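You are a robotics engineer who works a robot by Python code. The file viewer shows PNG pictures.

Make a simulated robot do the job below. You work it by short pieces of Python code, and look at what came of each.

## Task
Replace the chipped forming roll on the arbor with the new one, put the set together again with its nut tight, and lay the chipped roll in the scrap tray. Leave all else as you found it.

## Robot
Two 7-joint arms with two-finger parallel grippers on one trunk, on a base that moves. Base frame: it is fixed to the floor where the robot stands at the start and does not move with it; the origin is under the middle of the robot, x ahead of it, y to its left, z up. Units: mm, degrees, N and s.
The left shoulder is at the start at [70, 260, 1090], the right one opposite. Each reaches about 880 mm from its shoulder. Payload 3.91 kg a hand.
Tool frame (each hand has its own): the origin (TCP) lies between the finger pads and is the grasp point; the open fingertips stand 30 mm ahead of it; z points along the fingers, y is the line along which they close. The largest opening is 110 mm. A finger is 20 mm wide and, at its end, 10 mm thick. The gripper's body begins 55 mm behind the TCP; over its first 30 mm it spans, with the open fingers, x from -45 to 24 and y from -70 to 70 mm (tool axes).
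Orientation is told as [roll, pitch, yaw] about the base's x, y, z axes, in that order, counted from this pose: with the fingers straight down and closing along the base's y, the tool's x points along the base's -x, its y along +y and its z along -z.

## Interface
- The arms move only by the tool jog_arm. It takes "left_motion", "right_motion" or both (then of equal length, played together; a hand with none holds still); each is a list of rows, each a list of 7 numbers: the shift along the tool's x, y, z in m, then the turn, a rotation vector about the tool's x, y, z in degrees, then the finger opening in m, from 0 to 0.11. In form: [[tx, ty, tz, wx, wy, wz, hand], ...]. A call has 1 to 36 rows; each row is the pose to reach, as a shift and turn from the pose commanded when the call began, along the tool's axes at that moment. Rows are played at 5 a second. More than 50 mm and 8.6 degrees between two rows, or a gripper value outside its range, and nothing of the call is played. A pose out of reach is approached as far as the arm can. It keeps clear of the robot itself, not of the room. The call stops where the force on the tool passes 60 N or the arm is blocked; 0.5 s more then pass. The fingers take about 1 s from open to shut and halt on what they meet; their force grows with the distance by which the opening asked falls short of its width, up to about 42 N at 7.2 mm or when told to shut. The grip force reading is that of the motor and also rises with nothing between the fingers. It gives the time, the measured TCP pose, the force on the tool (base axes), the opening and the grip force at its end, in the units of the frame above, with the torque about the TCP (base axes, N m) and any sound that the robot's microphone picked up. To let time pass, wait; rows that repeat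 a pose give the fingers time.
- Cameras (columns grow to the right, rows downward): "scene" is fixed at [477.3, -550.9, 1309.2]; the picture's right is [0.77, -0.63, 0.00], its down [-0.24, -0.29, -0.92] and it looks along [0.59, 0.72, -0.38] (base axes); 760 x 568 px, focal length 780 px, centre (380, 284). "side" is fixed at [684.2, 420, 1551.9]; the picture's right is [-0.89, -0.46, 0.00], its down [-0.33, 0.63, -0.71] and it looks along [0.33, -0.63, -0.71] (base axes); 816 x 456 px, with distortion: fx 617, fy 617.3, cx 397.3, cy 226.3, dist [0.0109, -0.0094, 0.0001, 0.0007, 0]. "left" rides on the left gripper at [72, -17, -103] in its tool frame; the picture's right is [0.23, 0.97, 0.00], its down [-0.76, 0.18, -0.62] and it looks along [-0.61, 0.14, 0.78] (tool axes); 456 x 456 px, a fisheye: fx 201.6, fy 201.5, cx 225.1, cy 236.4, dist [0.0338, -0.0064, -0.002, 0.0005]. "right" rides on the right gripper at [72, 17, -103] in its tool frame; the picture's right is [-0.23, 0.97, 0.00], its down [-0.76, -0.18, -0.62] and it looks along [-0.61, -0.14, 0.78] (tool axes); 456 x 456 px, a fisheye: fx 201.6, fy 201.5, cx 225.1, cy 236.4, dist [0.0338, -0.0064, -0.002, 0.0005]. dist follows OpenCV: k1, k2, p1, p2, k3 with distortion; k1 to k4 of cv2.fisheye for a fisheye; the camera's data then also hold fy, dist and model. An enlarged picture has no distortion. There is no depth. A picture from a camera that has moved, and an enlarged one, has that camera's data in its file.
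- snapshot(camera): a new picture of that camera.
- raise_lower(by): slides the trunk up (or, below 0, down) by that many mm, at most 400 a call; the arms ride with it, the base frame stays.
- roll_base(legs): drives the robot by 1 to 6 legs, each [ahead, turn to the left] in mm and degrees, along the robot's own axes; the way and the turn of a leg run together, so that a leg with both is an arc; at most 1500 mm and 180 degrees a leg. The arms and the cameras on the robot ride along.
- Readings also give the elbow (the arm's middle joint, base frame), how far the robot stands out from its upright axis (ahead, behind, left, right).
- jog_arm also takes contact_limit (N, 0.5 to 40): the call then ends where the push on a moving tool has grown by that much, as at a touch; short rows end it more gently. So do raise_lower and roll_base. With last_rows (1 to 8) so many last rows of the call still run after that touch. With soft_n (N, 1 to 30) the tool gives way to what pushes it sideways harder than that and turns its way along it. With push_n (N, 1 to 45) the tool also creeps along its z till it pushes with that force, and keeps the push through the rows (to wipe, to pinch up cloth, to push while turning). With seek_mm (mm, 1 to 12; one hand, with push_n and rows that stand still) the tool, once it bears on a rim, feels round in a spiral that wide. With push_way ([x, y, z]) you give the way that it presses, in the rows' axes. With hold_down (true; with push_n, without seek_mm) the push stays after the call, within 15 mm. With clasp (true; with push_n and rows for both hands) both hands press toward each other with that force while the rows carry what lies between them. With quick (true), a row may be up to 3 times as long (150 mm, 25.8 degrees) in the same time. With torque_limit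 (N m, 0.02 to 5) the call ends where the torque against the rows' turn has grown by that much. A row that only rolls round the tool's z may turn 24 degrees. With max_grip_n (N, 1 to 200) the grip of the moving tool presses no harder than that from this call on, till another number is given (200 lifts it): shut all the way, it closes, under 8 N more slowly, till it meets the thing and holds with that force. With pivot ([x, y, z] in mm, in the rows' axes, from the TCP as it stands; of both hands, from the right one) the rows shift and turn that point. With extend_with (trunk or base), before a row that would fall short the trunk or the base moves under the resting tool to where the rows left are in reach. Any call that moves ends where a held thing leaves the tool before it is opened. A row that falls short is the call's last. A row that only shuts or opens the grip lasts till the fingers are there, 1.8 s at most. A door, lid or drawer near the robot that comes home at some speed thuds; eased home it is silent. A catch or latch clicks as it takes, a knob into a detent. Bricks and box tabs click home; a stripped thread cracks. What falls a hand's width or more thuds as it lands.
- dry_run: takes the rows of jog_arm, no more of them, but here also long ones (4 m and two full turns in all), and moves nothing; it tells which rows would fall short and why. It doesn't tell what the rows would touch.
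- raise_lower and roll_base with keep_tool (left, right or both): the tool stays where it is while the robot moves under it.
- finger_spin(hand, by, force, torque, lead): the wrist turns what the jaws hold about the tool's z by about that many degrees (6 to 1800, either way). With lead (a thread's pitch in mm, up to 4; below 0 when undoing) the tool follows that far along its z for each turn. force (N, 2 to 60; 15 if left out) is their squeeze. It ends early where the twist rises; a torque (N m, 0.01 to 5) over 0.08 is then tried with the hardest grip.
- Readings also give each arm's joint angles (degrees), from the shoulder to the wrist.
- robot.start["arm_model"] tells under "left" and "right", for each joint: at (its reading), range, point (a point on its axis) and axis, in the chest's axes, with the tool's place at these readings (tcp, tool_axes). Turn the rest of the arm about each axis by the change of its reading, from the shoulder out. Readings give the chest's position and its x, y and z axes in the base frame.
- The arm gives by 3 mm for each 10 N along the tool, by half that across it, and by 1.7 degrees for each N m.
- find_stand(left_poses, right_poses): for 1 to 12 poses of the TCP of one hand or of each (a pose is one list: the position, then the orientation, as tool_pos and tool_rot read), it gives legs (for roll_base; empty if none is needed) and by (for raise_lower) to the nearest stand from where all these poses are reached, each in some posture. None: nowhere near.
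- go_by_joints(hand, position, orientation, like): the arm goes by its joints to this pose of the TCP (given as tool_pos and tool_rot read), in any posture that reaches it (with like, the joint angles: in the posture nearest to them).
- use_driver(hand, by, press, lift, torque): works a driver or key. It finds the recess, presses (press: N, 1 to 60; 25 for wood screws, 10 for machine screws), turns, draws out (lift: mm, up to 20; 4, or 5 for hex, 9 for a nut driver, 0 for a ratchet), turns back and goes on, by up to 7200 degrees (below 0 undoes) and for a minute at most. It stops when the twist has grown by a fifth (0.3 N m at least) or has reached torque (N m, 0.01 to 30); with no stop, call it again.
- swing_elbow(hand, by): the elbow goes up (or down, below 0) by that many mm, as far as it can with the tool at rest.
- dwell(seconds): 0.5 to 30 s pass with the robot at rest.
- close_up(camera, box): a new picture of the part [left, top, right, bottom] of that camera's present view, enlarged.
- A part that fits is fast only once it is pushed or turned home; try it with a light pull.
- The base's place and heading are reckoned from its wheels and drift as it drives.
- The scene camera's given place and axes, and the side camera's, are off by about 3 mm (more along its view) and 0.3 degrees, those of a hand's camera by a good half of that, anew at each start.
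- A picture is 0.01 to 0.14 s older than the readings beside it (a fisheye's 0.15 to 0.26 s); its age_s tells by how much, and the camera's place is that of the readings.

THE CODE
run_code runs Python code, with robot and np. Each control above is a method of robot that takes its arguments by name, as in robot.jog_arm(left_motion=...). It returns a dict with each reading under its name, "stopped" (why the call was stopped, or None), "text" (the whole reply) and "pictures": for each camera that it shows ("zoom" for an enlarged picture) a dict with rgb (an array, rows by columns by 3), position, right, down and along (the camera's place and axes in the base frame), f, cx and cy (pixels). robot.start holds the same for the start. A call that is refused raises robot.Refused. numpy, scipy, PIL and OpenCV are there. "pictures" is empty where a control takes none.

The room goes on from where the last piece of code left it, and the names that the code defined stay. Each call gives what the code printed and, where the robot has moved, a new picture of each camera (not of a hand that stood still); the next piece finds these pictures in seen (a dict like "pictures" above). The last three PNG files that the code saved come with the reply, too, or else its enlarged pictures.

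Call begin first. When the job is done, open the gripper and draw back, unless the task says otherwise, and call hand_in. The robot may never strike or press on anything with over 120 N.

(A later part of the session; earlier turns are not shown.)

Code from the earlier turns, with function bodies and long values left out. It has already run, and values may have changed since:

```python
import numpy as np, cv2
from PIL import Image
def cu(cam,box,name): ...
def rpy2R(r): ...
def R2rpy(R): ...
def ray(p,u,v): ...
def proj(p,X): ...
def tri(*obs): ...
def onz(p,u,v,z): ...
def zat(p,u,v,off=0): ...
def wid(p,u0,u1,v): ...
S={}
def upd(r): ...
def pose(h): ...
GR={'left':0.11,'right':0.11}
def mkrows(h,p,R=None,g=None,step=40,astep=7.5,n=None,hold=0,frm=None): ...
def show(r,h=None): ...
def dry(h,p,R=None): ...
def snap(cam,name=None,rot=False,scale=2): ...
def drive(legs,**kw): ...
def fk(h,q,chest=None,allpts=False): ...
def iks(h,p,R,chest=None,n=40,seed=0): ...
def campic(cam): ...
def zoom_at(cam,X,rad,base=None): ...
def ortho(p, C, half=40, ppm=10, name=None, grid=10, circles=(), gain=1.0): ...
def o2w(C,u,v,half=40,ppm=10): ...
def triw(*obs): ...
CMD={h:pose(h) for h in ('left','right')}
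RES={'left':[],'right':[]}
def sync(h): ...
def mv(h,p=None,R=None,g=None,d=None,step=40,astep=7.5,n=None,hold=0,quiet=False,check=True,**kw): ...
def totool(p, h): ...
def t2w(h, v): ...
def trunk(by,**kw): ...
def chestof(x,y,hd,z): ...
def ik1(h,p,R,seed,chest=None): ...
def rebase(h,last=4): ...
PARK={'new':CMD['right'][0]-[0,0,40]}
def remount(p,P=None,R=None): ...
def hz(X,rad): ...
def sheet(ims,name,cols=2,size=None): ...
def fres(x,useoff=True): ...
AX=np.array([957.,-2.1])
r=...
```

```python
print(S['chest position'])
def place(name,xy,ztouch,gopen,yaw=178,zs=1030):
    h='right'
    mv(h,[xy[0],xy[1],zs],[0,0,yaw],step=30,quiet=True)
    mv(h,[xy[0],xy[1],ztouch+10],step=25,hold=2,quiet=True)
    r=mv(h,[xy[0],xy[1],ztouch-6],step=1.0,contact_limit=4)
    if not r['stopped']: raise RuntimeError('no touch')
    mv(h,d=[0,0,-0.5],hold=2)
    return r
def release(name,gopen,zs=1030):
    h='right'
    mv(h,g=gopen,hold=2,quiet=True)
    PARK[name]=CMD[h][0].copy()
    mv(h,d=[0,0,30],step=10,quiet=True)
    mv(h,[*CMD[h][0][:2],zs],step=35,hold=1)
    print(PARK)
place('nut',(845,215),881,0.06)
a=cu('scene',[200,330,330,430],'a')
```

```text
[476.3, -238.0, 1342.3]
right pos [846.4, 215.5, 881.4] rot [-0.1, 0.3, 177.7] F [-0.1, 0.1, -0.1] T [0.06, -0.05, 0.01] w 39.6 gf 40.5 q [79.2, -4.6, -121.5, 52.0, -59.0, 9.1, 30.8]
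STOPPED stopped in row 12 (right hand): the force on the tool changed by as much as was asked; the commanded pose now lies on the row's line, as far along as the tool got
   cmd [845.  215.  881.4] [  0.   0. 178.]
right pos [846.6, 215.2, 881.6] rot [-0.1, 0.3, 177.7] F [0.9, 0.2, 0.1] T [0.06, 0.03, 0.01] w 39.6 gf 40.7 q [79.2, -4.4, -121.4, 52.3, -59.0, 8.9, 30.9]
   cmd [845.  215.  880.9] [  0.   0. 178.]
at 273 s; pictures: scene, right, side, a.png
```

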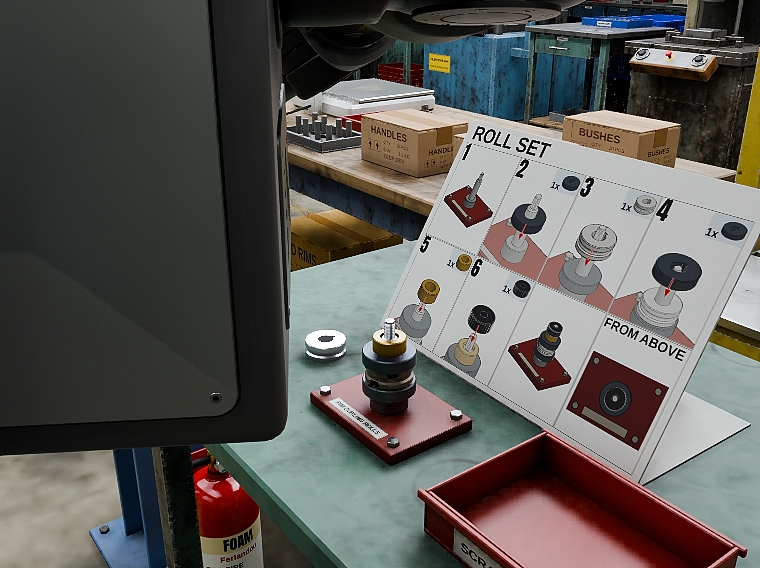

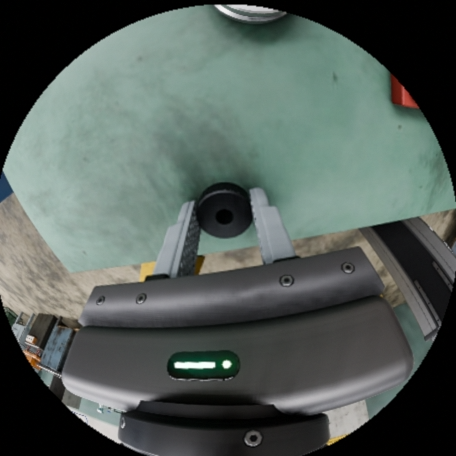

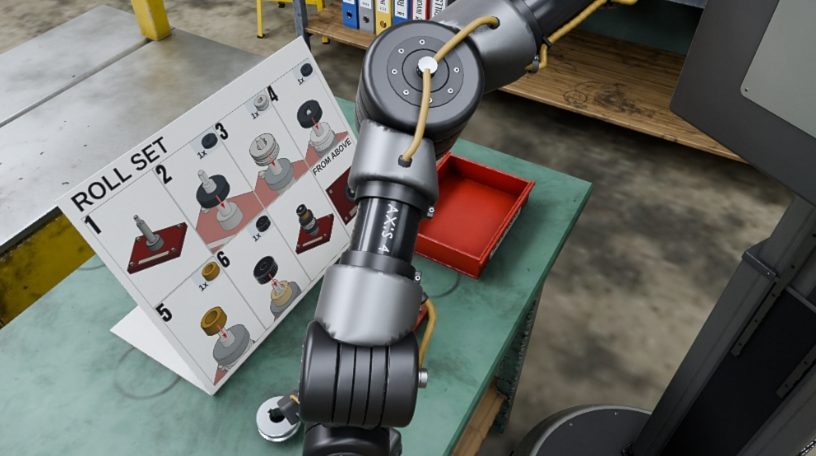

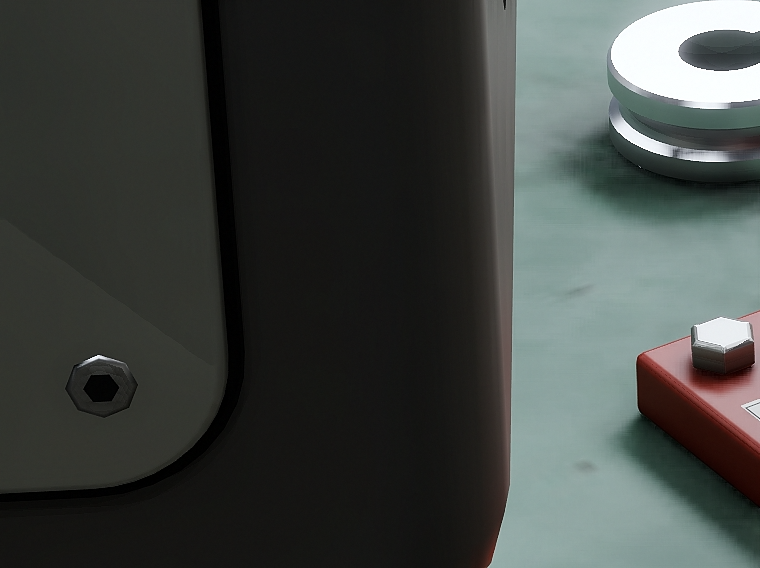

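```python
release('nut',0.06)
AX=np.array([956.6,-1.9])
r=mv('right',[*AX,1030],[0,0,178],g=0.046,step=30,hold=1)
r=mv('right',[*AX,1000],step=15,hold=3)
zz=hz([*AX,955],35);ortho(zz,[*AX,966],half=30,ppm=12,name='b',circles=(5,17.5))
r=mv('right',[*AX,972],step=8,hold=2,contact_limit=6)
r=mv('right',[*AX,954],step=0.8,contact_limit=3)
a=cu('scene',[345,305,435,375],'a')
```

```text
right pos [846.6, 216.8, 1030.1] rot [-0.1, 0.2, 177.7] F [0.0, 0.8, 0.5] T [-0.01, 0.03, 0.0] w 60.0 gf 0.0 q [94.2, 1.4, -111.3, 69.2, -71.5, 11.0, 37.5]
   cmd [ 845.  215. 1030.] [  0.   0. 178.]
{'new': array([986.23, 161.27, 883.03]), 'nut': array([845. , 215. , 880.9])}
right pos [955.6, -2.7, 1029.6] rot [-0.1, 0.1, 177.7] F [-0.2, 0.4, 0.0] T [-0.01, -0.05, 0.02] w 46.1 gf 0.2 q [97.7, 38.7, -113.6, 115.4, -70.5, -2.7, 43.7]
   cmd [ 956.6   -1.9 1030. ] [  0.   0. 178.]
right pos [956.8, -2.6, 998.6] rot [-0.1, 0.1, 177.7] F [-0.3, 0.0, 0.0] T [-0.04, -0.01, -0.01] w 46.1 gf 0.1 q [93.8, 38.0, -114.4, 112.9, -68.5, -5.9, 41.8]
   cmd [ 956.6   -1.9 1000. ] [  0.   0. 178.]
right pos [957.0, -1.9, 973.3] rot [-0.1, 0.1, 177.7] F [-0.3, 0.2, -0.6] T [-0.01, 0.01, 0.0] w 46.1 gf 0.0 q [90.4, 37.5, -115.0, 110.4, -66.6, -8.3, 39.8]
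   cmd [956.6  -1.9 972. ] [  0.   0. 178.]
right pos [956.8, -2.3, 962.5] rot [0.0, 0.1, 177.7] F [-0.8, -0.1, 0.5] T [-0.01, 0.0, 0.0] w 46.1 gf 0.0 q [89.0, 37.3, -115.2, 109.1, -65.7, -9.1, 38.7]
STOPPED stopped in row 17 (right hand): the force on the tool changed by as much as was asked; the commanded pose now lies on the row's line, as far along as the tool got
   cmd [956.6  -1.9 962.5] [  0.   0. 178.]
at 286 s; pictures: scene, right, side, b.png, a.png
```

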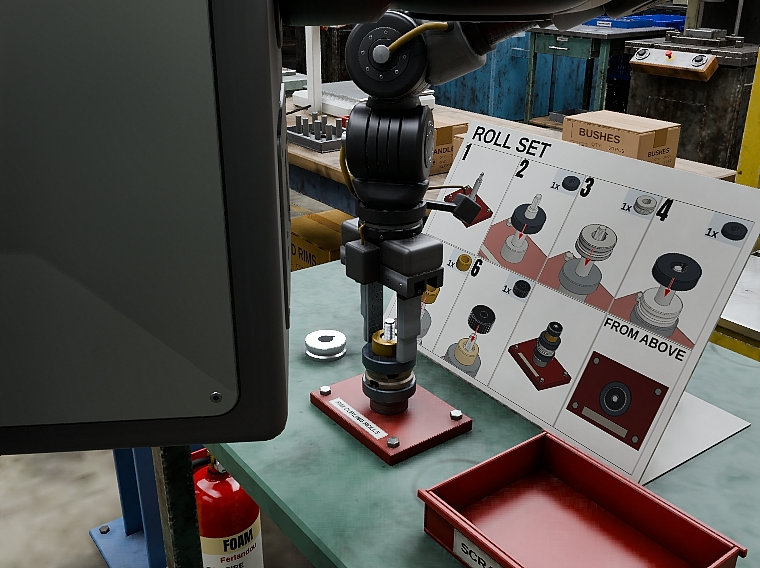

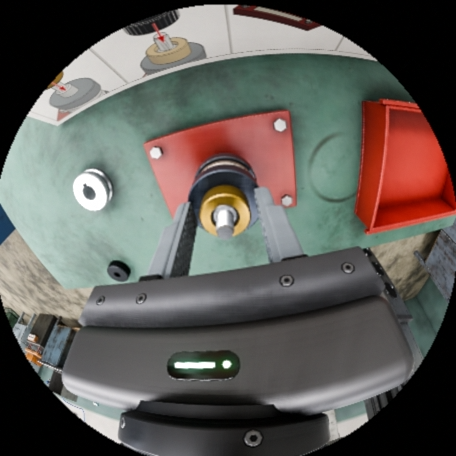

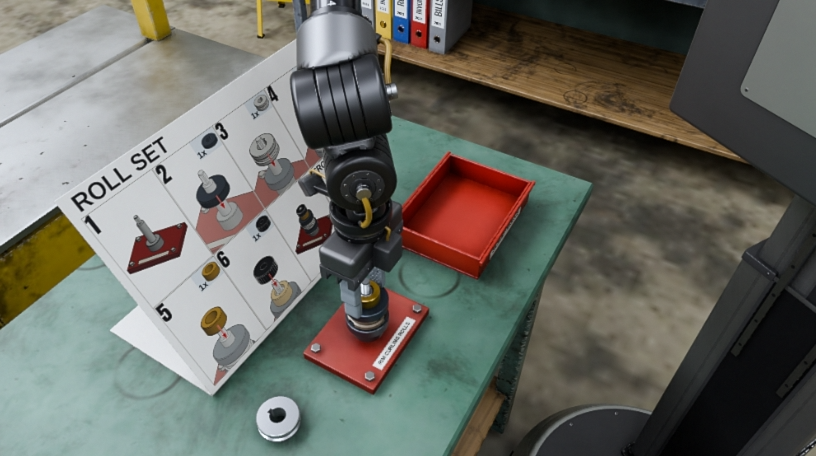

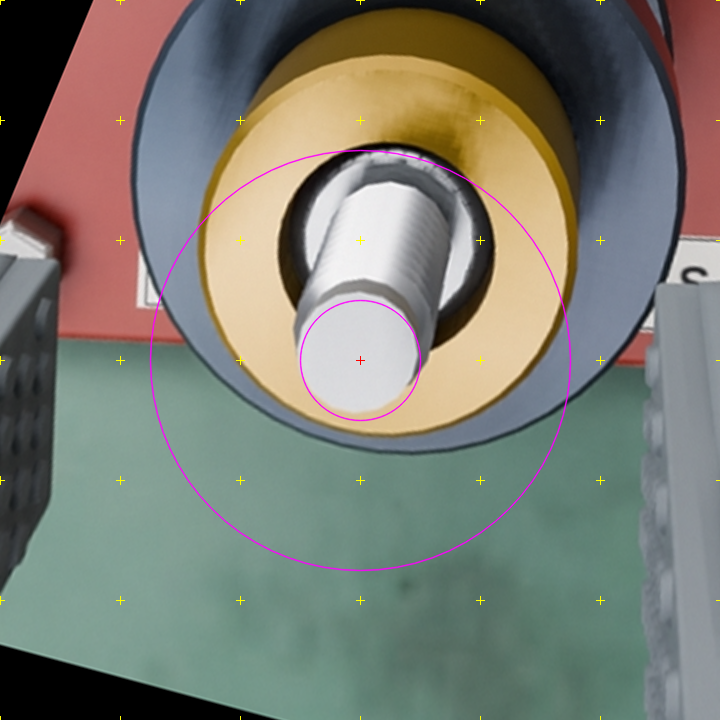

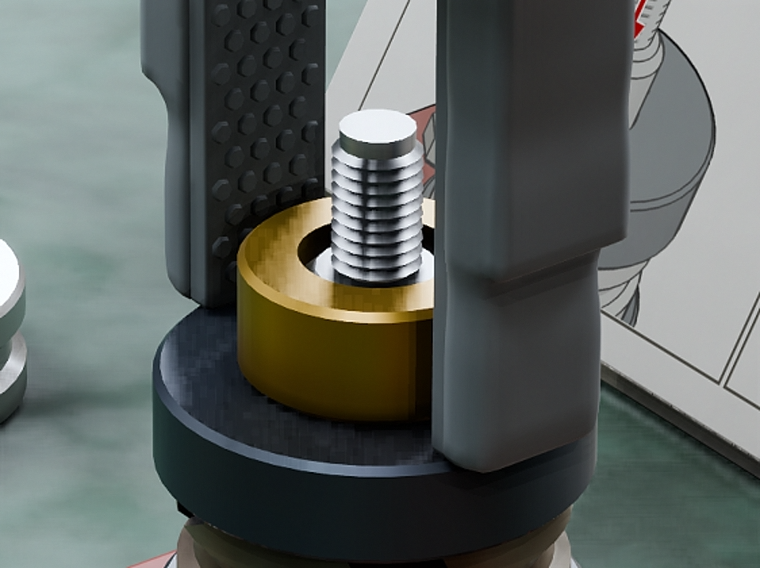

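```python
REF={}
r=mv('right',d=[0,0,2],hold=1)
r=mv('right',g=0.0,hold=3,max_grip_n=25);print(r.get('right_mean force'))
REF['bush']=dict(cmd=CMD['right'],hand=hz([*AX,948],30),scene=cu('scene',[345,305,435,375],'a'))
ortho(REF['bush']['hand'],[*AX,948],half=30,ppm=12,name='b',circles=(10,17.5))
r=mv('right',d=[0,0,20],step=1.5,hold=2,contact_limit=10);print(r.get('right_mean force'))
if not r['stopped']: r=mv('right',[*AX,1020],step=5,hold=2,contact_limit=10)
```

```text
right pos [955.9, -1.4, 963.7] rot [-0.1, 0.1, 177.7] F [0.7, -0.7, 0.1] T [-0.02, 0.02, 0.0] w 46.1 gf 0.1 q [89.2, 37.2, -115.1, 109.3, -65.9, -9.0, 39.0]
   cmd [956.6  -1.9 964.5] [  0.   0. 178.]
right pos [956.0, -1.9, 963.7] rot [0.1, 0.1, 177.8] F [-0.3, -0.1, 0.3] T [-0.01, -0.01, 0.03] w 35.4 gf 25.5 q [89.2, 37.2, -115.1, 109.2, -66.0, -8.8, 38.9]
   cmd [956.6  -1.9 964.5] [  0.   0. 178.]
[-0.24, -0.56, 0.16]
right pos [956.9, -1.5, 984.9] rot [0.1, 0.1, 177.8] F [-1.5, -0.6, -0.7] T [0.03, -0.02, -0.05] w 35.4 gf 24.6 q [91.5, 37.9, -114.1, 111.1, -68.0, -7.1, 40.3]
   cmd [956.6  -1.9 984.5] [  0.   0. 178.]
[-0.14, -0.22, -1.0]
right pos [958.1, -1.1, 1020.4] rot [0.1, 0.1, 177.8] F [-0.1, -0.4, -0.5] T [-0.03, -0.03, 0.02] w 35.4 gf 25.2 q [95.4, 38.7, -112.3, 114.0, -71.2, -3.8, 42.5]
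   cmd [ 956.6   -1.9 1020. ] [  0.   0. 178.]
at 293 s; pictures: scene, right, side, a.png, b.png
```

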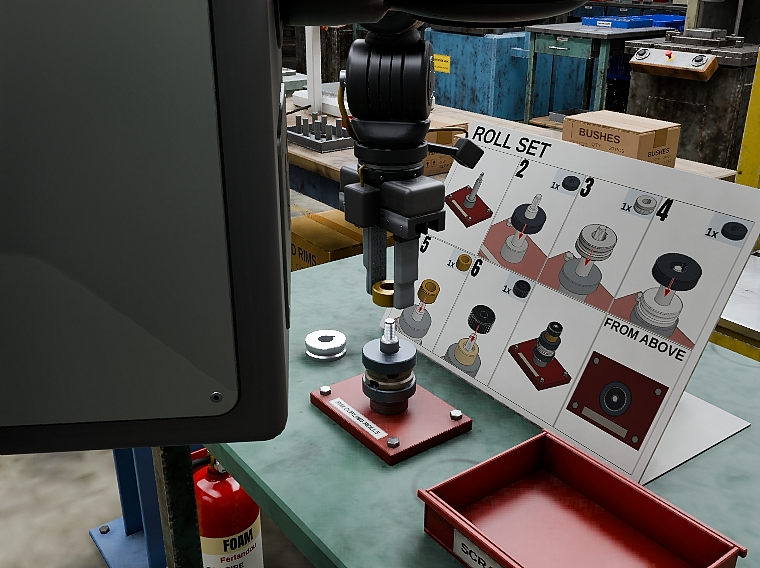

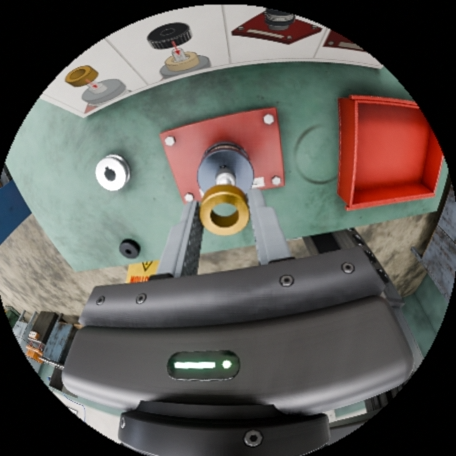

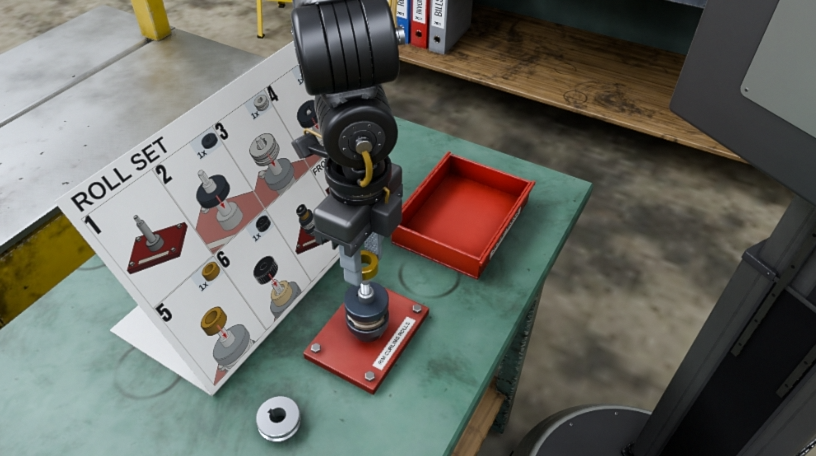

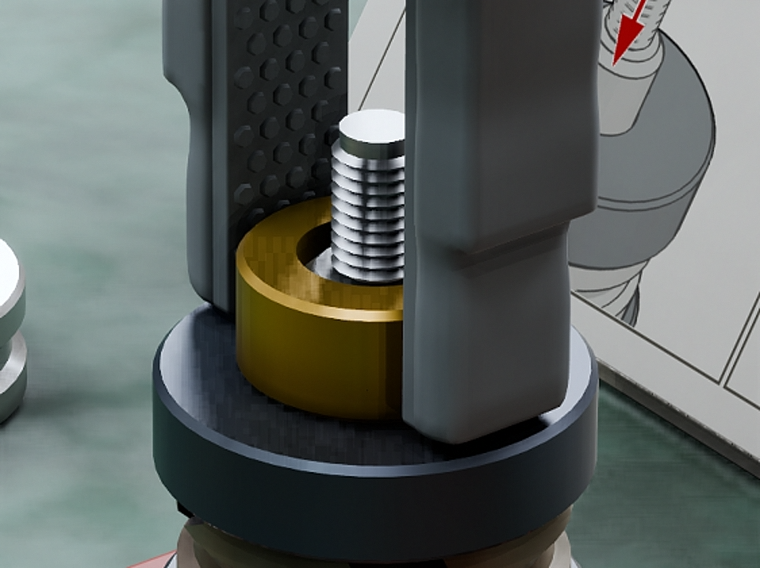

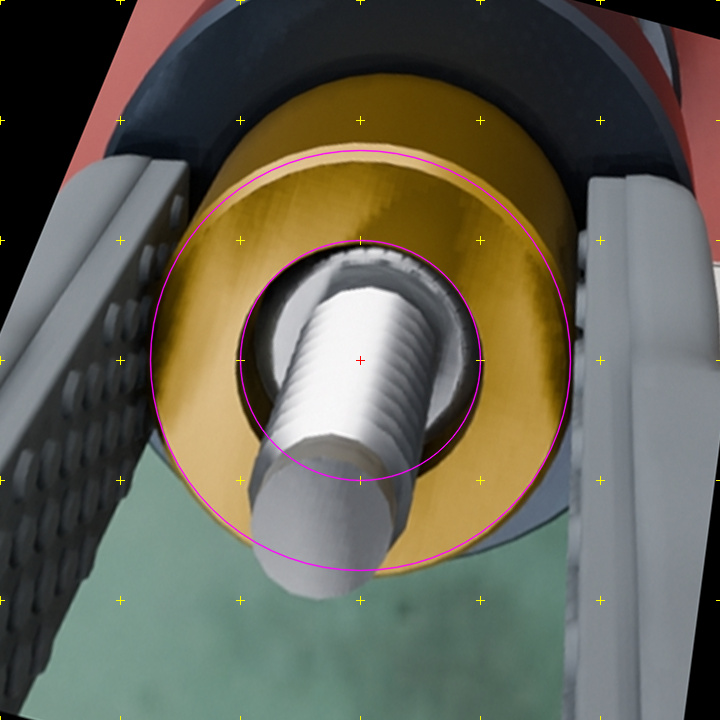

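```python
place('bush',(850,130),882,0.055)
release('bush',0.055)
r=mv('right',[*AX,1030],[0,0,178],g=0.072,step=30,hold=1)
r=mv('right',[*AX,1000],step=15,hold=3)
zz=hz([*AX,940],40);ortho(zz,[*AX,932],half=35,ppm=12,name='b',circles=(10,29),gain=1.5)
a=cu('scene',[345,305,435,375],'a')
```

```text
right pos [850.4, 129.4, 882.6] rot [0.1, 0.2, 177.8] F [0.5, 0.3, -0.1] T [0.01, -0.02, -0.01] w 35.4 gf 24.9 q [80.9, 8.9, -119.1, 80.6, -58.7, -4.3, 41.5]
STOPPED stopped in row 13 (right hand): the force on the tool changed by as much as was asked; the commanded pose now lies on the row's line, as far along as the tool got
   cmd [850.  130.  882.6] [  0.   0. 178.]
right pos [850.4, 129.4, 882.6] rot [0.0, 0.2, 177.8] F [-0.7, -0.2, 3.1] T [0.01, -0.02, 0.03] w 35.4 gf 24.4 q [80.8, 8.9, -119.1, 80.5, -58.7, -4.3, 41.4]
   cmd [850.  130.  882.1] [  0.   0. 178.]
right pos [852.6, 130.9, 1029.2] rot [0.0, 0.2, 177.7] F [-0.2, -0.5, -0.7] T [-0.01, 0.02, 0.03] w 55.3 gf 0.0 q [96.0, 13.1, -111.3, 95.5, -69.7, 3.9, 50.7]
   cmd [ 850.  130. 1030.] [  0.   0. 178.]
{'new': array([986.23, 161.27, 883.03]), 'nut': array([845. , 215. , 880.9]), 'bush': array([850. , 130. , 882.1])}
right pos [957.1, -1.9, 1030.1] rot [0.1, 0.2, 177.8] F [1.0, 0.1, -0.6] T [-0.02, 0.02, 0.0] w 72.0 gf 0.0 q [98.7, 38.2, -115.6, 115.0, -69.0, -2.1, 43.5]
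   cmd [ 956.6   -1.9 1030. ] [  0.   0. 178.]
right pos [958.6, -1.5, 1000.0] rot [0.1, 0.2, 177.8] F [0.2, 0.0, -0.1] T [0.04, 0.0, 0.0] w 72.0 gf 0.1 q [94.8, 37.6, -116.3, 112.4, -67.0, -5.2, 41.5]
   cmd [ 956.6   -1.9 1000. ] [  0.   0. 178.]
at 308 s; pictures: scene, right, side, b.png, a.png
```

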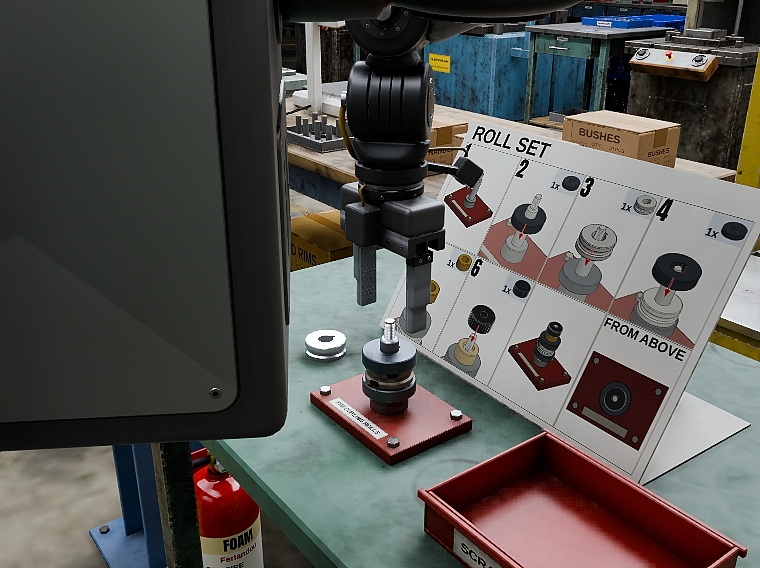

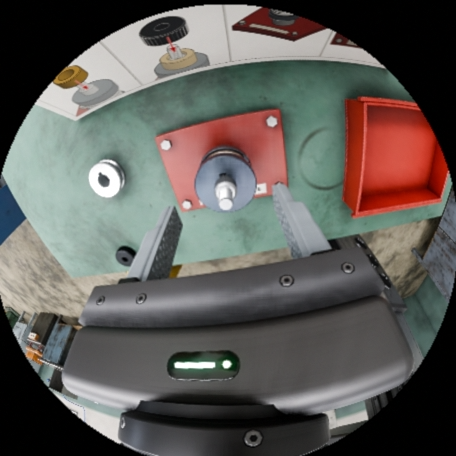

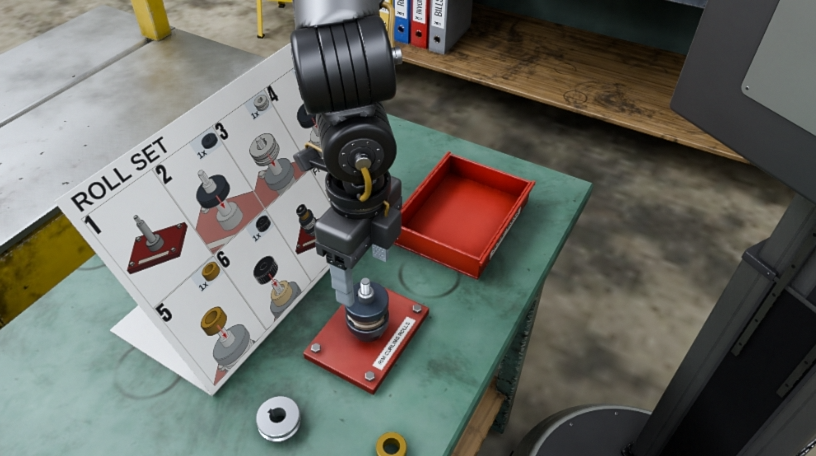

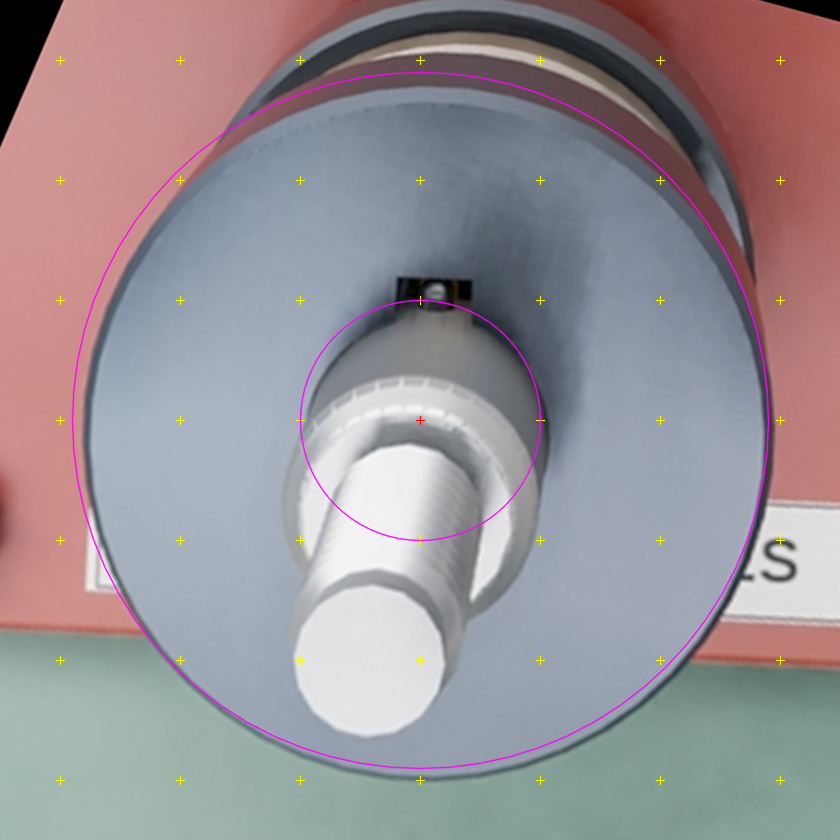

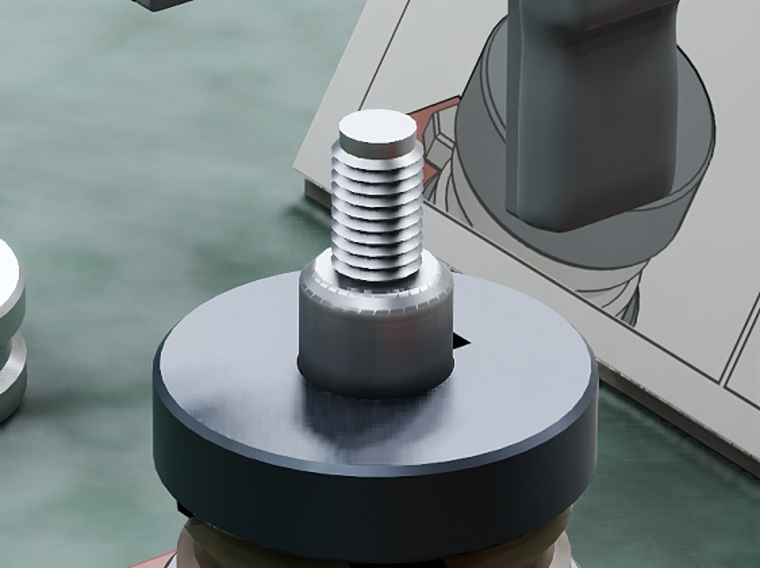

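```python
from scipy.ndimage import map_coordinates, gaussian_filter
from scipy.optimize import minimize
def fitc(p,C,r,search=3.0,dr=0.5,ang=(0,360),ppm=12,name=None,cap=25):
    # circle of radius about r on the plane z=C[2]; angles counted from +x toward +y
    half=int(r+search+3);im=ortho(p,C,half=half,ppm=ppm);g=im.astype(float)
    gx=np.stack([gaussian_filter(g[...,k],1.2,order=(0,1)) for k in range(3)]);gy=np.stack([gaussian_filter(g[...,k],1.2,order=(1,0)) for k in range(3)])
    angs=ang if isinstance(ang[0],(tuple,list)) else [ang]
    th=np.radians(np.concatenate([np.arange(a,b,3) for a,b in angs]));cu_,cv_=-np.sin(th),-np.cos(th)
    def sc_(x):
        u=half*ppm-.5+(-x[1]+x[2]*cu_)*ppm;v=half*ppm-.5+(-x[0]+x[2]*cv_)*ppm
        d=np.sqrt(sum((map_coordinates(gx[k],[v,u],order=1)*cu_+map_coordinates(gy[k],[v,u],order=1)*cv_)**2 for k in range(3)))
        return -np.mean(np.sqrt(np.minimum(d,cap)))
    best=min(((sc_((a,b,rr)),a,b,rr) for a in np.arange(-search,search+.01,.25) for b in np.arange(-search,search+.01,.25) for rr in np.arange(r-dr,r+dr+.01,.25)))
    s=minimize(sc_,best[1:],method='Nelder-Mead',options=dict(xatol=.01,fatol=1e-3,initial_simplex=np.array(best[1:])+np.vstack([np.zeros(3),.1*np.eye(3)])))
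    x=s.x
    vis=im.copy()
    for t in np.radians(np.arange(0,360,6)):
        cv2.circle(vis,(int(round(half*ppm-.5+(-x[1]-x[2]*np.sin(t))*ppm)),int(round(half*ppm-.5+(-x[0]-x[2]*np.cos(t))*ppm))),1,(255,0,255),-1)
    fitc.vis=vis
    if name: Image.fromarray(vis).save(name+'.png')
    return np.array([C[0]+x[0],C[1]+x[1]]),round(x[2],2),round(-s.fun,2)
print(fitc(zz,[*AX,966],5.1,name='a'))
print(fitc(zz,[*AX,932],27.7,name='b'))
print(fitc(REF['bush']['hand'],[*AX,966],5.1), fitc(REF['bush']['hand'],[*AX,948],10.2))
```

```text
(array([955.17,  -2.58]), np.float64(5.0), np.float64(5.0))
(array([954.99,  -2.5 ]), np.float64(28.06), np.float64(4.16))
(array([955.83,  -2.2 ]), np.float64(5.02), np.float64(3.43)) (array([956.04,  -1.88]), np.float64(10.33), np.float64(4.1))
at 308 s; pictures: a.png, b.png
```

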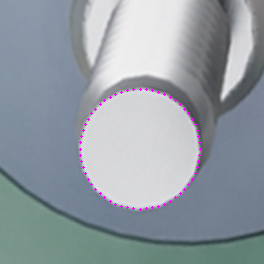

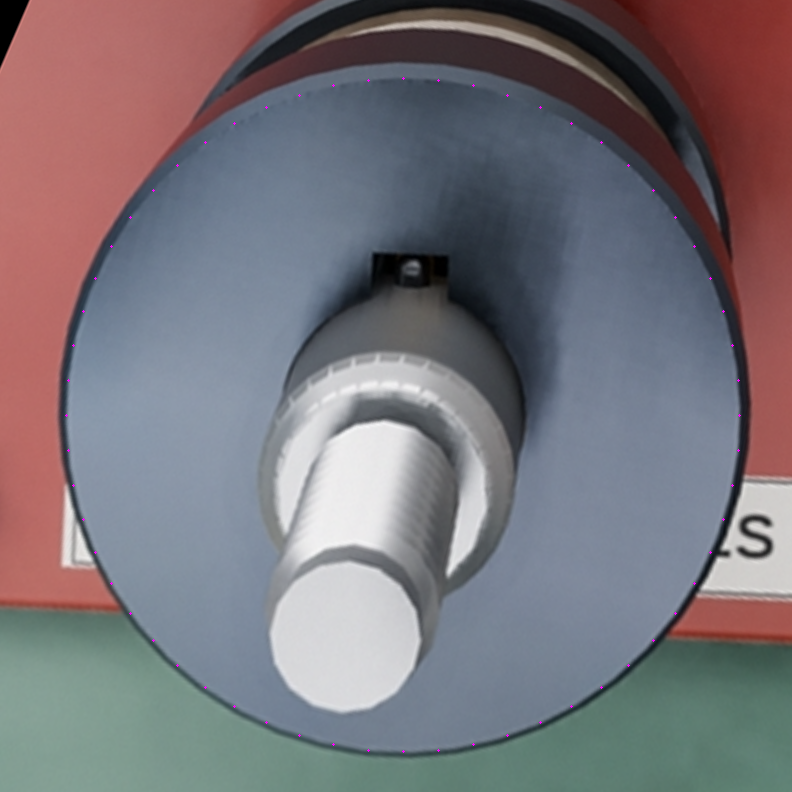

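```python
r=mv('right',[955.3,-2.5,975],step=10,hold=1,quiet=True)
r=mv('right',[955.3,-2.5,950.5],step=4,hold=3,contact_limit=6)
zz=hz([*AX,945],40);print(fitc(zz,[*AX,966],5.1),fitc(zz,[*AX,932],28))
a=cu('scene',[345,320,435,390],'a')
```

```text
right pos [955.1, -2.3, 948.5] rot [0.1, 0.1, 177.7] F [0.6, -0.1, -0.1] T [-0.03, 0.0, 0.02] w 72.0 gf 0.1 q [88.3, 36.4, -117.4, 108.0, -63.3, -9.8, 38.3]
   cmd [955.3  -2.5 950.5] [  0.   0. 178.]
(array([955.37,  -1.73]), np.float64(5.05), np.float64(2.64)) (array([955.58,  -1.82]), np.float64(28.39), np.float64(3.68))
at 311 s; pictures: scene, right, side, a.png
```

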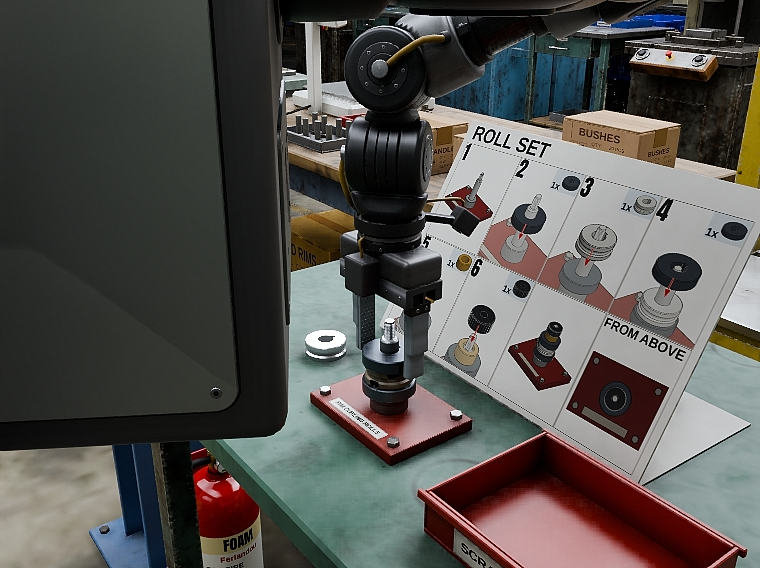

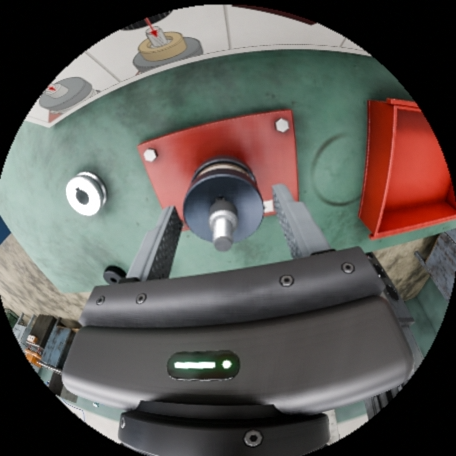

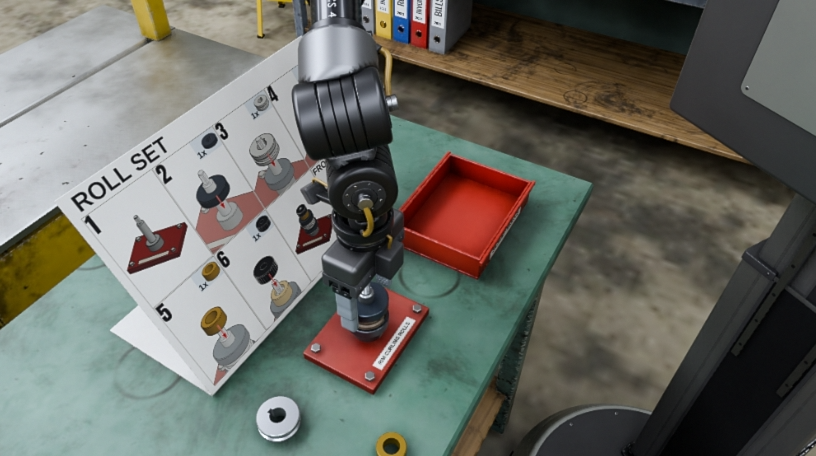

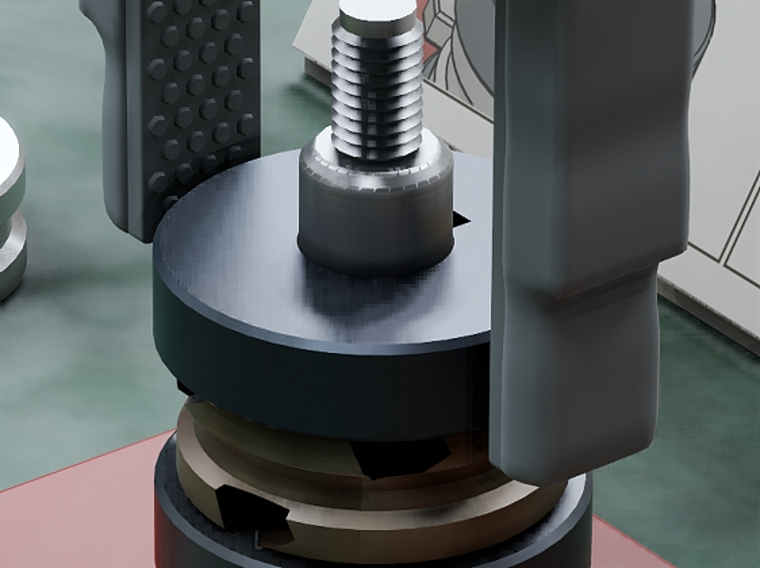

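```python
r=mv('right',[956.0,-2.0,951.7],hold=2,quiet=True)
r=mv('right',g=0.0,hold=3,max_grip_n=30);print(r.get('right_mean force'))
REF['ring']=dict(cmd=CMD['right'],hand=hz([*AX,940],40),scene=cu('scene',[345,320,435,390],'a'))
zz=REF['ring']['hand'];print(fitc(zz,[*AX,966],5.1),fitc(zz,[*AX,932],28))
ortho(zz,[*CMD['right'][0][:2],932],half=35,ppm=12,name='b',circles=(10,28),gain=1.5)
```

```text
right pos [955.7, -2.5, 950.6] rot [0.1, 0.1, 177.8] F [-0.3, -0.2, 0.9] T [0.01, -0.03, -0.03] w 55.7 gf 24.7 q [88.4, 36.5, -117.3, 107.8, -63.4, -9.6, 38.0]
   cmd [956.   -2.  951.7] [  0.   0. 178.]
[-0.01, -0.64, 0.09]
(array([957.41,  -2.64]), np.float64(4.57), np.float64(2.34)) (array([955.35,  -1.79]), np.float64(28.46), np.float64(3.21))
at 313 s; pictures: scene, right, side, a.png, b.png
```

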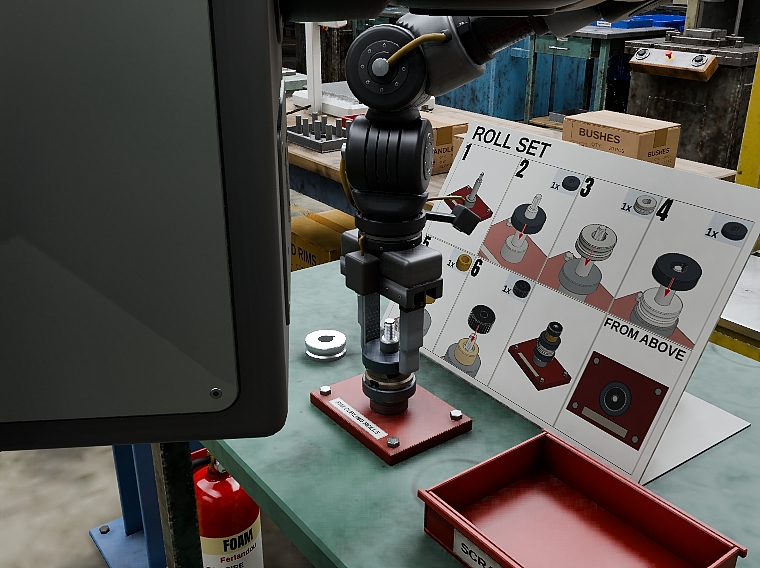

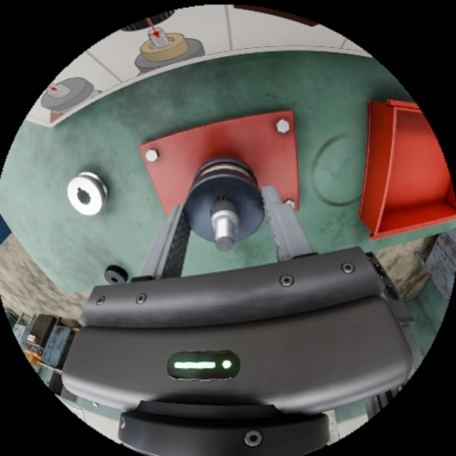

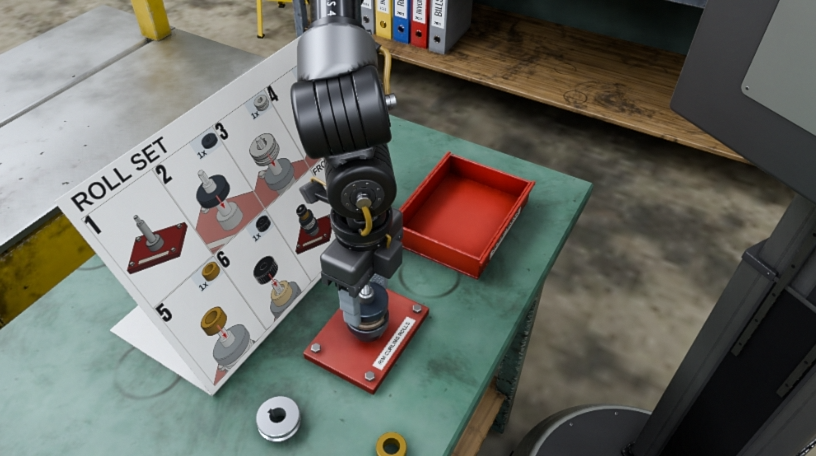

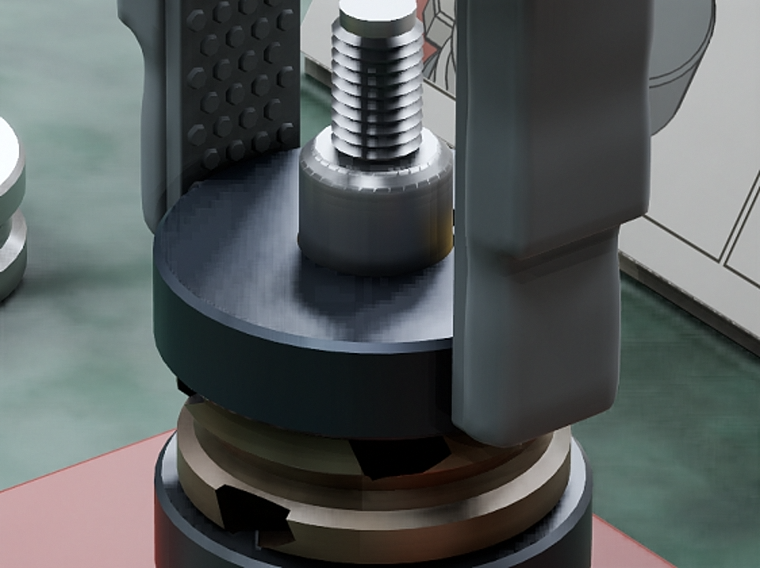

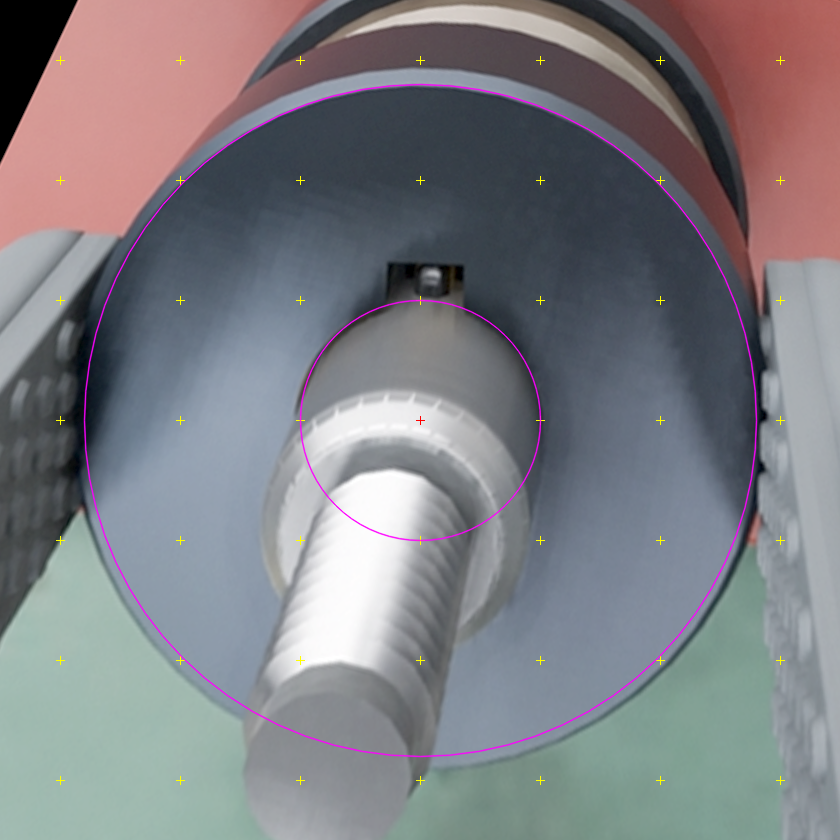

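```python
r=mv('right',d=[0,0,14],step=1.0,hold=2,contact_limit=10);print(r.get('right_mean force'))
if not r['stopped']:
    r=mv('right',d=[0,0,17],step=1.0,hold=2,contact_limit=10);print(r.get('right_mean force'))
if not r['stopped']:
    REF['ring_up']=dict(cmd=CMD['right'],hand=hz([*AX,963],40),scene=cu('scene',[345,300,435,370],'a'))
    ortho(REF['ring_up']['hand'],[*CMD['right'][0][:2],963],half=35,ppm=12,name='b',circles=(10,28),gain=1.5)
    r=mv('right',[956,-2,1025],step=4,hold=2,contact_limit=10)
    c=cu('scene',[345,305,435,395],'c')
```

```text
right pos [955.9, -2.8, 963.5] rot [0.2, 0.0, 177.8] F [-1.0, -0.6, -2.7] T [-0.01, 0.02, 0.0] w 55.7 gf 24.6 q [89.9, 36.9, -116.6, 109.2, -64.8, -8.5, 39.0]
   cmd [956.   -2.  965.7] [  0.   0. 178.]
[-0.6, -0.71, -2.87]
right pos [954.9, -2.0, 982.2] rot [0.1, 0.1, 177.8] F [0.3, 0.0, -3.3] T [0.01, 0.0, 0.01] w 55.7 gf 25.1 q [91.7, 37.3, -115.8, 111.0, -66.5, -7.3, 40.4]
   cmd [956.   -2.  982.7] [  0.   0. 178.]
[0.07, -0.15, -2.58]
right pos [955.8, -1.5, 1023.7] rot [0.1, 0.1, 177.8] F [-0.3, 0.4, -2.0] T [-0.03, -0.02, 0.0] w 55.7 gf 24.5 q [98.5, 37.9, -115.7, 114.9, -68.8, -2.3, 43.6]
   cmd [ 956.   -2. 1025.] [  0.   0. 178.]
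at 323 s; pictures: scene, right, side, a.png, b.png, c.png
```

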